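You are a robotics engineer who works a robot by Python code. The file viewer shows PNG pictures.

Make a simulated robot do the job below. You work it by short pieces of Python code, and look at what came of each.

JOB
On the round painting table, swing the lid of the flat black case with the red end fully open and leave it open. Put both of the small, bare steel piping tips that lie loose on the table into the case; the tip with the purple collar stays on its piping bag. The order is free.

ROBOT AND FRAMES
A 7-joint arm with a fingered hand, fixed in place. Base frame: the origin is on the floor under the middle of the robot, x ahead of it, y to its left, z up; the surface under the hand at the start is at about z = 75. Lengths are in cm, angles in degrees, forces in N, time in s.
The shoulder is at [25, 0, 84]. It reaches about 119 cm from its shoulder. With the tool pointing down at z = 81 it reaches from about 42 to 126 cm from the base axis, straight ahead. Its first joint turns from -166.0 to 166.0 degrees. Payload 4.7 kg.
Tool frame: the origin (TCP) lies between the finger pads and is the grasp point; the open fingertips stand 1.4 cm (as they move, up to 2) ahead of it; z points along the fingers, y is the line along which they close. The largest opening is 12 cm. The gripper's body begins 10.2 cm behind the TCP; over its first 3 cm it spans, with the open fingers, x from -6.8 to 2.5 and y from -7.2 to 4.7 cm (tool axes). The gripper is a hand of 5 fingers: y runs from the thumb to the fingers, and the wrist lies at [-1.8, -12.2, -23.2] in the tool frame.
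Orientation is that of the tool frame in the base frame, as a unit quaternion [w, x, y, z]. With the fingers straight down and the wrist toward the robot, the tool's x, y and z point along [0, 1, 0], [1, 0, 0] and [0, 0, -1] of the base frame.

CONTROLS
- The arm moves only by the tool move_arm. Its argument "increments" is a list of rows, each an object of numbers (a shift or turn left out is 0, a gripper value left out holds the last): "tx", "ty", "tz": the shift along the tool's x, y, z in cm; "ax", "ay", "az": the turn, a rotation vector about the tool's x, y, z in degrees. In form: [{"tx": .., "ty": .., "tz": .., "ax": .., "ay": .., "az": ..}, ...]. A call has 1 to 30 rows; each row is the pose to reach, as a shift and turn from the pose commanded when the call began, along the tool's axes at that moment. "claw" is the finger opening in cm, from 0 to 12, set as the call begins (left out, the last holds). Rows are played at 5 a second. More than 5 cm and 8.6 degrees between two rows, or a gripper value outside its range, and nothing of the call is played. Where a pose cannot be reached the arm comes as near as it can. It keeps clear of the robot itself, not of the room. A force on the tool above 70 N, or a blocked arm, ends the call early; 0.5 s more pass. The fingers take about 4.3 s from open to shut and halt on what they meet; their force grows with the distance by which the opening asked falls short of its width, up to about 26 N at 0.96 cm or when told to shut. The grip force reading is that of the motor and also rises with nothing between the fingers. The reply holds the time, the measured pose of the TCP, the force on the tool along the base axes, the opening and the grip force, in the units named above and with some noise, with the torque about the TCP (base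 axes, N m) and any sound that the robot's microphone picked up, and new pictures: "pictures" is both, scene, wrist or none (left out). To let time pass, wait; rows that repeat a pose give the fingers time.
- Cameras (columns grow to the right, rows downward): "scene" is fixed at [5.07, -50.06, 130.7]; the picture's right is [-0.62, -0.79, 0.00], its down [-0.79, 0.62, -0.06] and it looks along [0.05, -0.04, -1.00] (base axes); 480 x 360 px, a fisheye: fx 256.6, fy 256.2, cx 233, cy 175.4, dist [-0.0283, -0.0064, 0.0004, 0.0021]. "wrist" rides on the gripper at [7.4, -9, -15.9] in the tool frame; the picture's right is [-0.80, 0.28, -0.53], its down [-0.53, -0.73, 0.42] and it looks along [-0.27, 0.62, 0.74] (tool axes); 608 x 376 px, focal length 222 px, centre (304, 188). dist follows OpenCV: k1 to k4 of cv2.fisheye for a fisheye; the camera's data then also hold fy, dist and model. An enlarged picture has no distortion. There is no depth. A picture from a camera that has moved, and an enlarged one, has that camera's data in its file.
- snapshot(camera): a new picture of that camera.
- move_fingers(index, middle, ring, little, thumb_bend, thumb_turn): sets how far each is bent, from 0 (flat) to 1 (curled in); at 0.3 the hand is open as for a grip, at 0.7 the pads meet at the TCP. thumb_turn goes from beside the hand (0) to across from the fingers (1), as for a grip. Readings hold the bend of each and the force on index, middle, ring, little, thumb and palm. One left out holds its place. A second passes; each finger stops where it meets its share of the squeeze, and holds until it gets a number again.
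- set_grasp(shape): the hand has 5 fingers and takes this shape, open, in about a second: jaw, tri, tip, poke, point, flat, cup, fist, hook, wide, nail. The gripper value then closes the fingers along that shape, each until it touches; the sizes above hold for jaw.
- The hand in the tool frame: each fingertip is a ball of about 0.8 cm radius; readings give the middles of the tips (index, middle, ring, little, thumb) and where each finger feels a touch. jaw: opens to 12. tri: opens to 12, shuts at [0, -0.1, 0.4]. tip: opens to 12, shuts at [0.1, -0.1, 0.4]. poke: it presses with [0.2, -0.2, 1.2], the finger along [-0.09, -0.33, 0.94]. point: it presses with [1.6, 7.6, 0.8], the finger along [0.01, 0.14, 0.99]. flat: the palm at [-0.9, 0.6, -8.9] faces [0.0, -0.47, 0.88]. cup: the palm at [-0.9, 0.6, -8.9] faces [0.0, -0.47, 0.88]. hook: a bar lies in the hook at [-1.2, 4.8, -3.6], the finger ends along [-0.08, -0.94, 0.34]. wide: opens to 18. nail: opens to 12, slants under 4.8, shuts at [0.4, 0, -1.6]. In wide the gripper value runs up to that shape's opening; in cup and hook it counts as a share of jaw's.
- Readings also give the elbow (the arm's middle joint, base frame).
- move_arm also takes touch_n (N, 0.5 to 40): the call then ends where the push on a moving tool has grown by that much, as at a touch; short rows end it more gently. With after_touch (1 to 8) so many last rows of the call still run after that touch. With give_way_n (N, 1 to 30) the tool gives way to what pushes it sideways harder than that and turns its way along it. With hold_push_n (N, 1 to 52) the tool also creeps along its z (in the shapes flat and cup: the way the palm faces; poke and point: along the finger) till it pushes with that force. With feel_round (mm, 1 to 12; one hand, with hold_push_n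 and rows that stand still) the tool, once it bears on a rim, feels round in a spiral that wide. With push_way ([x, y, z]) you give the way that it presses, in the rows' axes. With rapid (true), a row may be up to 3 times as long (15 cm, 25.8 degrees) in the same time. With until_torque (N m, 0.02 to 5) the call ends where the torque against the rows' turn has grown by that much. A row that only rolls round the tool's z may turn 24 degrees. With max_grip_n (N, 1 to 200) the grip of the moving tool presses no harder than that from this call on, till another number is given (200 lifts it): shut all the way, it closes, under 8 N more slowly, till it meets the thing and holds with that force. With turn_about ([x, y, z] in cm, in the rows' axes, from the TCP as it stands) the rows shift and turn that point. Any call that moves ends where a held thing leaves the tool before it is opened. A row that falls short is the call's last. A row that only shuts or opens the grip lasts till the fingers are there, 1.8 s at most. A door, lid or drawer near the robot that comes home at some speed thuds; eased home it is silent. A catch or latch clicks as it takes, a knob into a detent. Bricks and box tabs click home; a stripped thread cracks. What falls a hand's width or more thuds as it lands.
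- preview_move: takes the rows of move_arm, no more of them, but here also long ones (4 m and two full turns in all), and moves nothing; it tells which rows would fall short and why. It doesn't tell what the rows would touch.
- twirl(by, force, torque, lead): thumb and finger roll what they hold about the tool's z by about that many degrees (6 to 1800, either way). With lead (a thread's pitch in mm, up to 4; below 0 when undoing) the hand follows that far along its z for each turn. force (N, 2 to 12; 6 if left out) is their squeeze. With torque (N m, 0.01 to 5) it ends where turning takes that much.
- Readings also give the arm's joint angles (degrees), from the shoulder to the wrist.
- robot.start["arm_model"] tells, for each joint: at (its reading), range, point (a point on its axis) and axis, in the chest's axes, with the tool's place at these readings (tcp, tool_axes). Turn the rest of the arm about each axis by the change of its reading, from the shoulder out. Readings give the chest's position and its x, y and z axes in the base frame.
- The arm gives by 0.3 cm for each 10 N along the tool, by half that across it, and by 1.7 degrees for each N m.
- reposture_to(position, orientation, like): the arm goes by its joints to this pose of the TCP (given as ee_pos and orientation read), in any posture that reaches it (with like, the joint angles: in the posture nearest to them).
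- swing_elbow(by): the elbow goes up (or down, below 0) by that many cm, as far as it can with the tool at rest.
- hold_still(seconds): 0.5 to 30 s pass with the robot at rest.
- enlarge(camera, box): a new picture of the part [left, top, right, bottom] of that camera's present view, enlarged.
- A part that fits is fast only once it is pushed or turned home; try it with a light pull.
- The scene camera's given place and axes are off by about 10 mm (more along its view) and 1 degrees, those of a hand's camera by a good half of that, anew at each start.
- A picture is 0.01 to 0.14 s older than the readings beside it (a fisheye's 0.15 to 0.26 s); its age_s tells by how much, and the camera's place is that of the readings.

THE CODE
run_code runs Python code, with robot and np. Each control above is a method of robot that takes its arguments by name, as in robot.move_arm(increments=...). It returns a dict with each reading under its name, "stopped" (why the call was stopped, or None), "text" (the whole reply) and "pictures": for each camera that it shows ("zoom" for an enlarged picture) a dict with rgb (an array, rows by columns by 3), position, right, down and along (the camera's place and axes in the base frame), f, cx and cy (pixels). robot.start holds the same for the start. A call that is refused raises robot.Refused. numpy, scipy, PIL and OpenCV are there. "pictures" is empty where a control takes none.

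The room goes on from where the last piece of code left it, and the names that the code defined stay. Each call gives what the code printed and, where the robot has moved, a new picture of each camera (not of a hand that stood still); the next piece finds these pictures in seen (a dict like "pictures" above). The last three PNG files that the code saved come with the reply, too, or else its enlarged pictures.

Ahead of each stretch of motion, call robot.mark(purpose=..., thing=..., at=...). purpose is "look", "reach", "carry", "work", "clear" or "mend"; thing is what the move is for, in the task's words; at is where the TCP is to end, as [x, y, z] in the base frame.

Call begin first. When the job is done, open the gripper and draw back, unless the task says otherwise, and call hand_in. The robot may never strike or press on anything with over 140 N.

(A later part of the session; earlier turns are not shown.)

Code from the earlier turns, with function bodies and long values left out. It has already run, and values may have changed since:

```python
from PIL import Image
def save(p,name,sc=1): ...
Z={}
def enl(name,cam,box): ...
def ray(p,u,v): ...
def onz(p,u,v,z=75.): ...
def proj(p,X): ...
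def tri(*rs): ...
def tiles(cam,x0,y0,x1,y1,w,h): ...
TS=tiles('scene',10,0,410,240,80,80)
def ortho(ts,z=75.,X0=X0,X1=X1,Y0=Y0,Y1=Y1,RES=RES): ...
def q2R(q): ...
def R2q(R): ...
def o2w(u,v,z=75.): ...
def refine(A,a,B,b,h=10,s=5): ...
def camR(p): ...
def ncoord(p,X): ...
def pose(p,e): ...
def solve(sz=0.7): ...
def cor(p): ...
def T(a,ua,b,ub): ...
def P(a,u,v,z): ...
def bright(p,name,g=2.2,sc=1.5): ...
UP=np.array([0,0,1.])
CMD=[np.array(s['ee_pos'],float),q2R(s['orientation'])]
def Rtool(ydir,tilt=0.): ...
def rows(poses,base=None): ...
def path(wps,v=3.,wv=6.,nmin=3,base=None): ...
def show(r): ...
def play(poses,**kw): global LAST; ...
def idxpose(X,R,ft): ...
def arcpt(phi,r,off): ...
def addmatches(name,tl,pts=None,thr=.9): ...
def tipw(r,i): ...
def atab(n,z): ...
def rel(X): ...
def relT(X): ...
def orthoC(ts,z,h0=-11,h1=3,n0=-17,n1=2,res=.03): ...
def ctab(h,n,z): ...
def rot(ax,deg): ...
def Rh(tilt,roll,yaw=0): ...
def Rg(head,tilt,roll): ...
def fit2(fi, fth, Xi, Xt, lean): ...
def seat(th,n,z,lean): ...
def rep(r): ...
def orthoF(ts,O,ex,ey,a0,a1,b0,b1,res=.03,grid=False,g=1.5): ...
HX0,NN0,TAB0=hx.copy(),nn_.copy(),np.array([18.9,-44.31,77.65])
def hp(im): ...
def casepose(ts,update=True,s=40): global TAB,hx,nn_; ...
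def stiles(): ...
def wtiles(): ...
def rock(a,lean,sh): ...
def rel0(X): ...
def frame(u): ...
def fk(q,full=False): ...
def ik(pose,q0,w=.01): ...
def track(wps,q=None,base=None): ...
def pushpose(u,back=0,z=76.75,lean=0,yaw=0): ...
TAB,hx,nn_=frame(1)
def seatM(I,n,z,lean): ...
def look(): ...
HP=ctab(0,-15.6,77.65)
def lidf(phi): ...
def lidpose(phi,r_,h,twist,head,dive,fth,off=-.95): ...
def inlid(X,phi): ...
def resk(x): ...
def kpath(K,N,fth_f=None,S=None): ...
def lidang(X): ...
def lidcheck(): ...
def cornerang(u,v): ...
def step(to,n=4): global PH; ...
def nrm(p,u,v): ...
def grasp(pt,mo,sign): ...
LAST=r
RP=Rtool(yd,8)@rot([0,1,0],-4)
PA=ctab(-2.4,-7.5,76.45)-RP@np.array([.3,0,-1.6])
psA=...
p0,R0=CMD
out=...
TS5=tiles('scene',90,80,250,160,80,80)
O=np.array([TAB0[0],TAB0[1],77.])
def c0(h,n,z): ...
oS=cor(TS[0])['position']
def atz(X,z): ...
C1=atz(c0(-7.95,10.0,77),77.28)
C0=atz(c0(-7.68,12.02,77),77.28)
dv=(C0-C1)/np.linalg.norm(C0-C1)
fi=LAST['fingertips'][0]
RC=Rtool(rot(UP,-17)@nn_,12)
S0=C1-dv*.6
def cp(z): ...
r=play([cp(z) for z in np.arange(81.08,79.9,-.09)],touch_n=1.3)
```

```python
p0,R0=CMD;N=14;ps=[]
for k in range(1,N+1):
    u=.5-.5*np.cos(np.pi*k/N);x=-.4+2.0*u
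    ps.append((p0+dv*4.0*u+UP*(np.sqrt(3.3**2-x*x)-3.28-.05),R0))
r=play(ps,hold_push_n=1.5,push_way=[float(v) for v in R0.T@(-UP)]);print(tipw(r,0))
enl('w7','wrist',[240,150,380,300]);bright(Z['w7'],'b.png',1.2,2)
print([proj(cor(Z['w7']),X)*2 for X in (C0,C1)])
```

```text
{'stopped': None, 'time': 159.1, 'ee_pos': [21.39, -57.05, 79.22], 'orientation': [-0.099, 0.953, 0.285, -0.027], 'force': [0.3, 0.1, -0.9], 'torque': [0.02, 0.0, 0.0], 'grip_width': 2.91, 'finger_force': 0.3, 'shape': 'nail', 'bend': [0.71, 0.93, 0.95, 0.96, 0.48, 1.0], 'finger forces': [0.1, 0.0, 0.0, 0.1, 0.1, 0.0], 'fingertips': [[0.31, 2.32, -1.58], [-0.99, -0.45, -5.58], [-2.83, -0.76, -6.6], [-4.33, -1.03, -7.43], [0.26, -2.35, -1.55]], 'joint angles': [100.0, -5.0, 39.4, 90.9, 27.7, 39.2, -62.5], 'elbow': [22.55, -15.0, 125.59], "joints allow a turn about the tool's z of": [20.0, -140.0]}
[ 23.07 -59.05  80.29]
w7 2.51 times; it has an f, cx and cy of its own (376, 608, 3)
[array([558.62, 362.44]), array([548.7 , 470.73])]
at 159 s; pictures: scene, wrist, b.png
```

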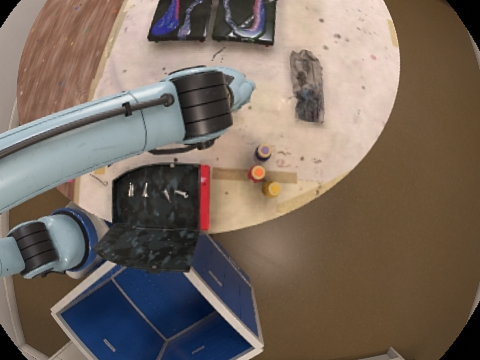

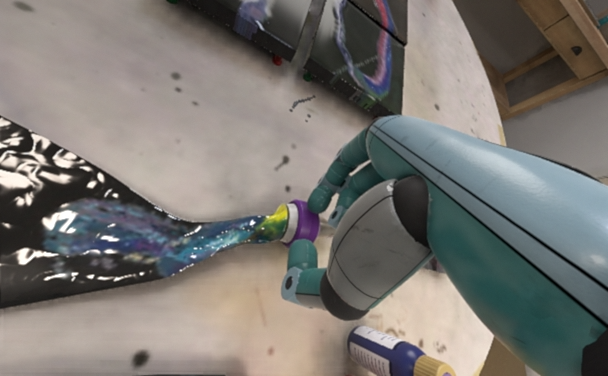

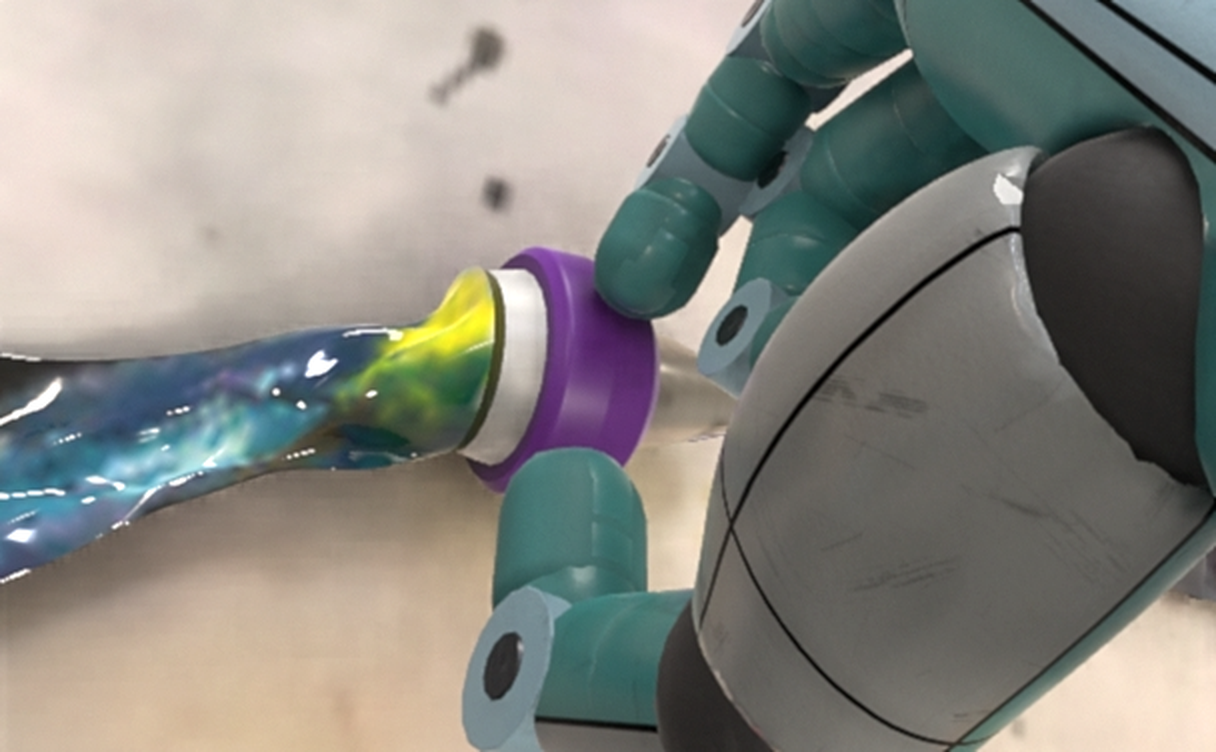

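```python
p0,R0=CMD;end=(np.array([33,-60,100.]),Rtool([1,-.7,0],15))
robot.mark(purpose='clear',thing='piping bag and open case',at=[float(v) for v in end[0]])
r=play([(p0+UP*z,R0) for z in (.4,1.4,2.9,4.5)])
r=play(path([(CMD[0]+UP*6+np.array([2,0,0]),R0),end],v=2.5,wv=4),claw=12,max_grip_n=200)
lidcheck();print('lid',cornerang(696,778))
TS5=tiles('scene',90,80,250,160,80,80)
Image.fromarray(np.vstack([orthoF(t,O,HX0,NN0,-17,18,-3,17,.04,True,1.2) for t in (TS,TS5)])).save('a.png')
enl('all2','scene',[40,0,340,280]);bright(Z['all2'],'b.png',1.2,2)
```

```text
{'stopped': None, 'time': 160.9, 'ee_pos': [21.5, -57.06, 83.57], 'orientation': [-0.099, 0.953, 0.286, -0.028], 'force': [0.2, -0.3, -0.7], 'torque': [0.02, -0.01, -0.01], 'grip_width': 2.9, 'finger_force': 0.1, 'shape': 'nail', 'bend': [0.71, 0.93, 0.95, 0.96, 0.48, 1.0], 'finger forces': [0.0, 0.1, 0.1, 0.0, 0.0, 0.0], 'fingertips': [[0.31, 2.32, -1.58], [-0.99, -0.45, -5.58], [-2.83, -0.76, -6.6], [-4.33, -1.03, -7.43], [0.26, -2.35, -1.55]], 'joint angles': [99.9, -6.2, 36.5, 90.1, 25.2, 43.5, -59.1], 'elbow': [22.58, -13.18, 127.02], "joints allow a turn about the tool's z of": [200.0, -140.0]}
{'stopped': None, 'time': 163.7, 'ee_pos': [32.98, -60.09, 99.93], 'orientation': [-0.117, 0.879, 0.458, -0.065], 'force': [-0.7, -0.7, -1.0], 'torque': [-0.04, -0.02, 0.02], 'grip_width': 10.98, 'finger_force': 0.1, 'shape': 'nail', 'bend': [0.31, 0.93, 0.95, 0.96, 0.33, 0.97], 'finger forces': [0.0, 0.0, 0.0, 0.0, 0.1, 0.0], 'fingertips': [[0.03, 6.72, 0.26], [-0.99, -0.45, -5.58], [-2.83, -0.76, -6.6], [-4.33, -1.03, -7.43], [-0.04, -6.82, 0.22]], 'joint angles': [87.6, 1.5, 23.8, 74.3, 18.4, 67.7, -58.0], 'elbow': [25.78, -15.01, 128.27], "joints allow a turn about the tool's z of": [160.0, -70.0]}
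s7 2.69 times; it has an f, cx and cy of its own (480, 480, 3)
body px shift [-1.6  -1.03 -0.68 -2.41  0.94 -2.46]
w7 1.66 times; it has an f, cx and cy of its own (376, 608, 3)
lid (np.float64(109.09999999999778), np.float64(0.00453123468936451))
all2 1.01 times; it has an f, cx and cy of its own (480, 480, 3)
at 166 s; pictures: scene, wrist, c.png, a.png, b.png
```

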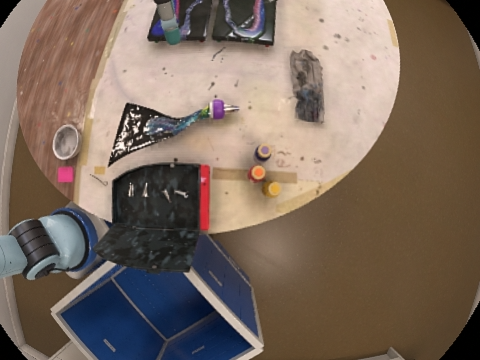

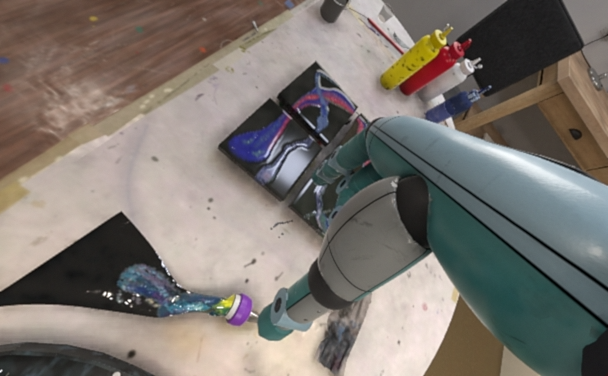

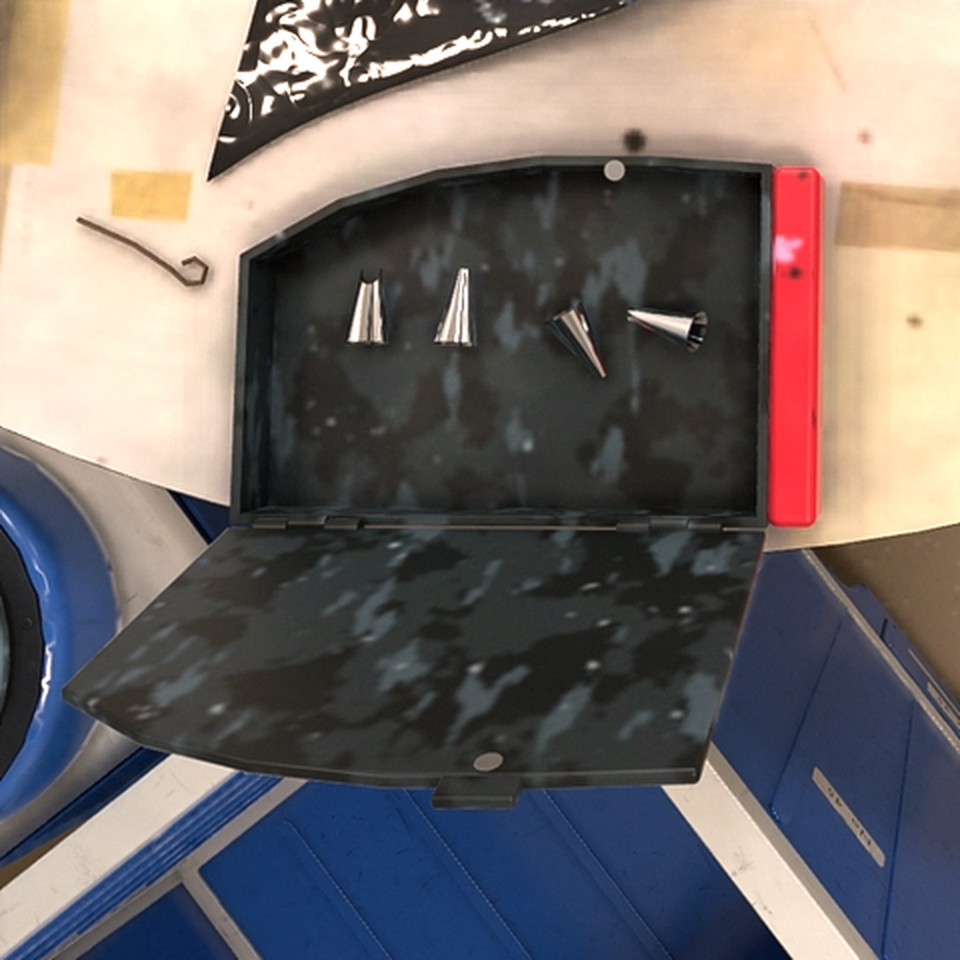

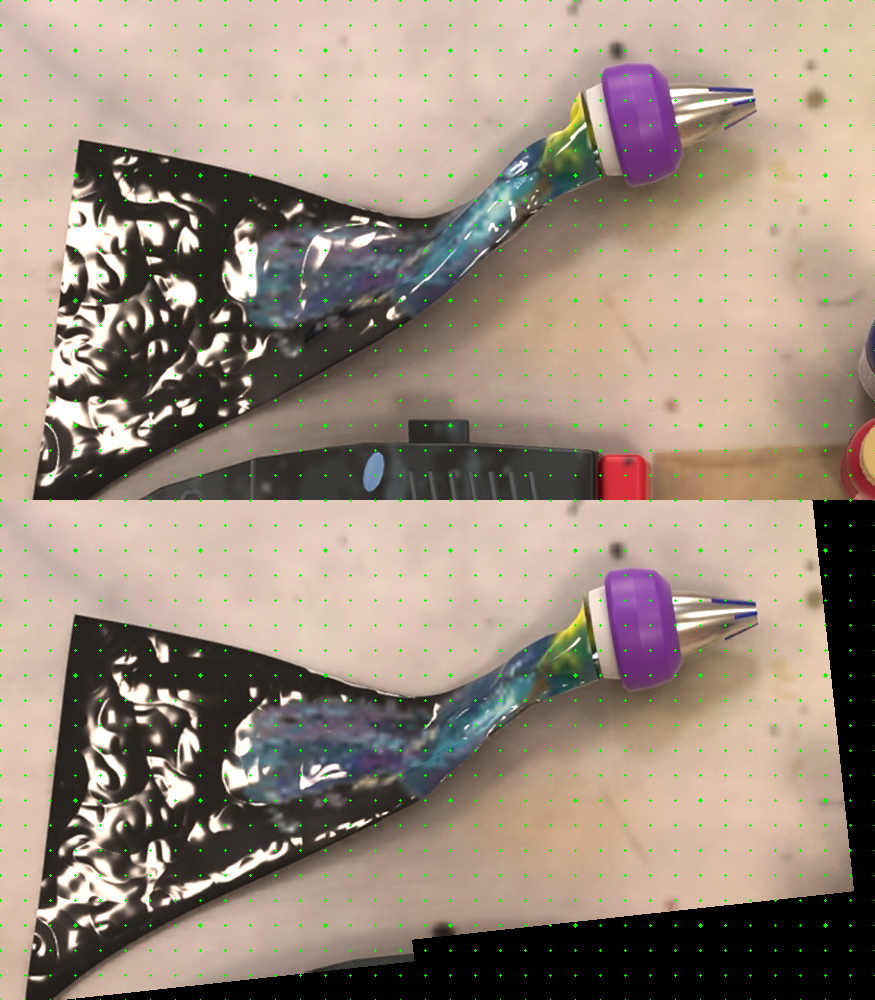

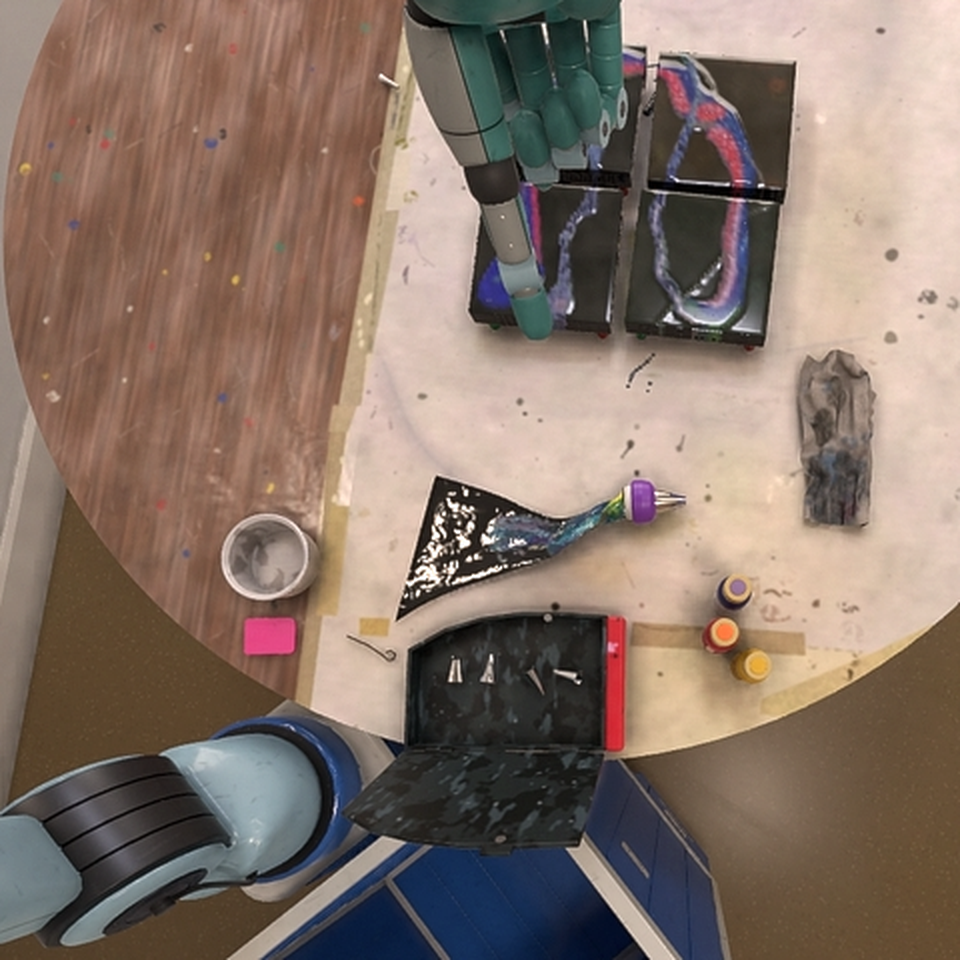

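```python
a=robot.enlarge(camera='scene',box=[90,85,250,280])['pictures']['zoom']
r=robot.hold_still(seconds=2)
b=robot.enlarge(camera='scene',box=[90,85,250,280])['pictures']['zoom']
A,B=np.asarray(a['rgb'],np.uint8),np.asarray(b['rgb'],np.uint8)
for nm,X in dict(collar=C0,tipA=ctab(-2,-7.7,76),tipB=ctab(1.5,-8,76),lidtab=HP+lidf(110)[0]*14.6).items():
    u=np.round(proj(cor(a),X));v,m=refine(A,u,B,u,h=14,s=6);print(nm,v-u,round(m,2))
```

```text
collar [ 0.01 -0.  ] 1.0
tipA [0. 0.] 1.0
tipB [-0. -0.] 1.0
lidtab [0.02 0.03] 1.0
at 171 s; pictures: scene, wrist, 296_zoom.png, 298_zoom.png
```

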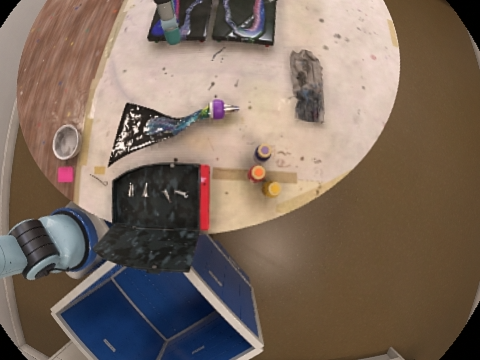

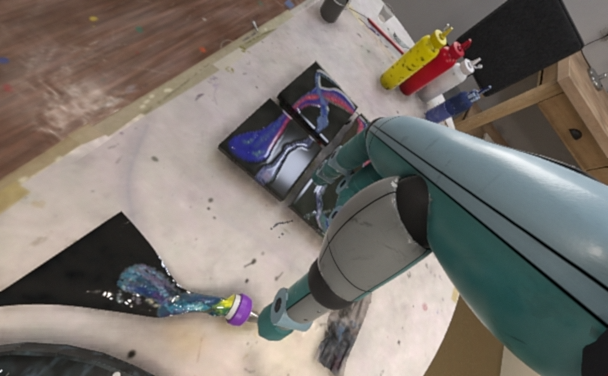

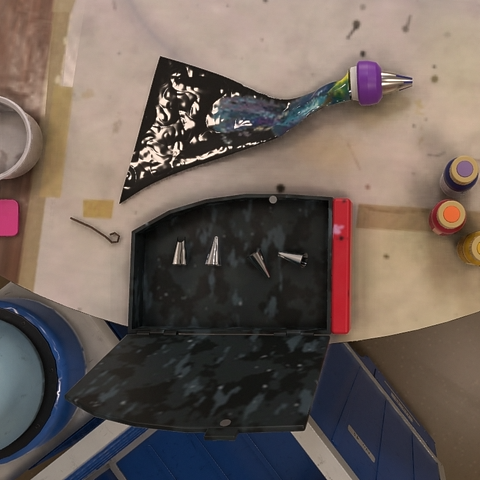

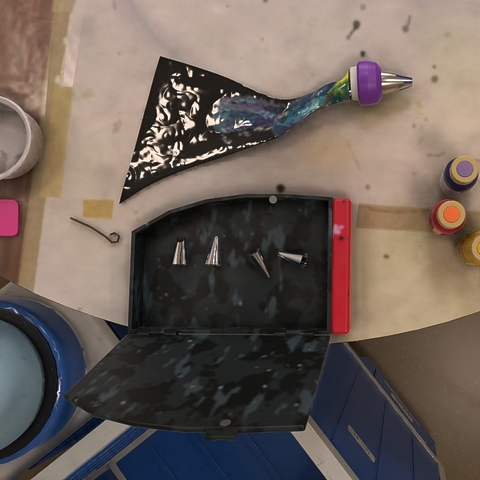

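Request:
hand_in()

```text
Handed in.
```

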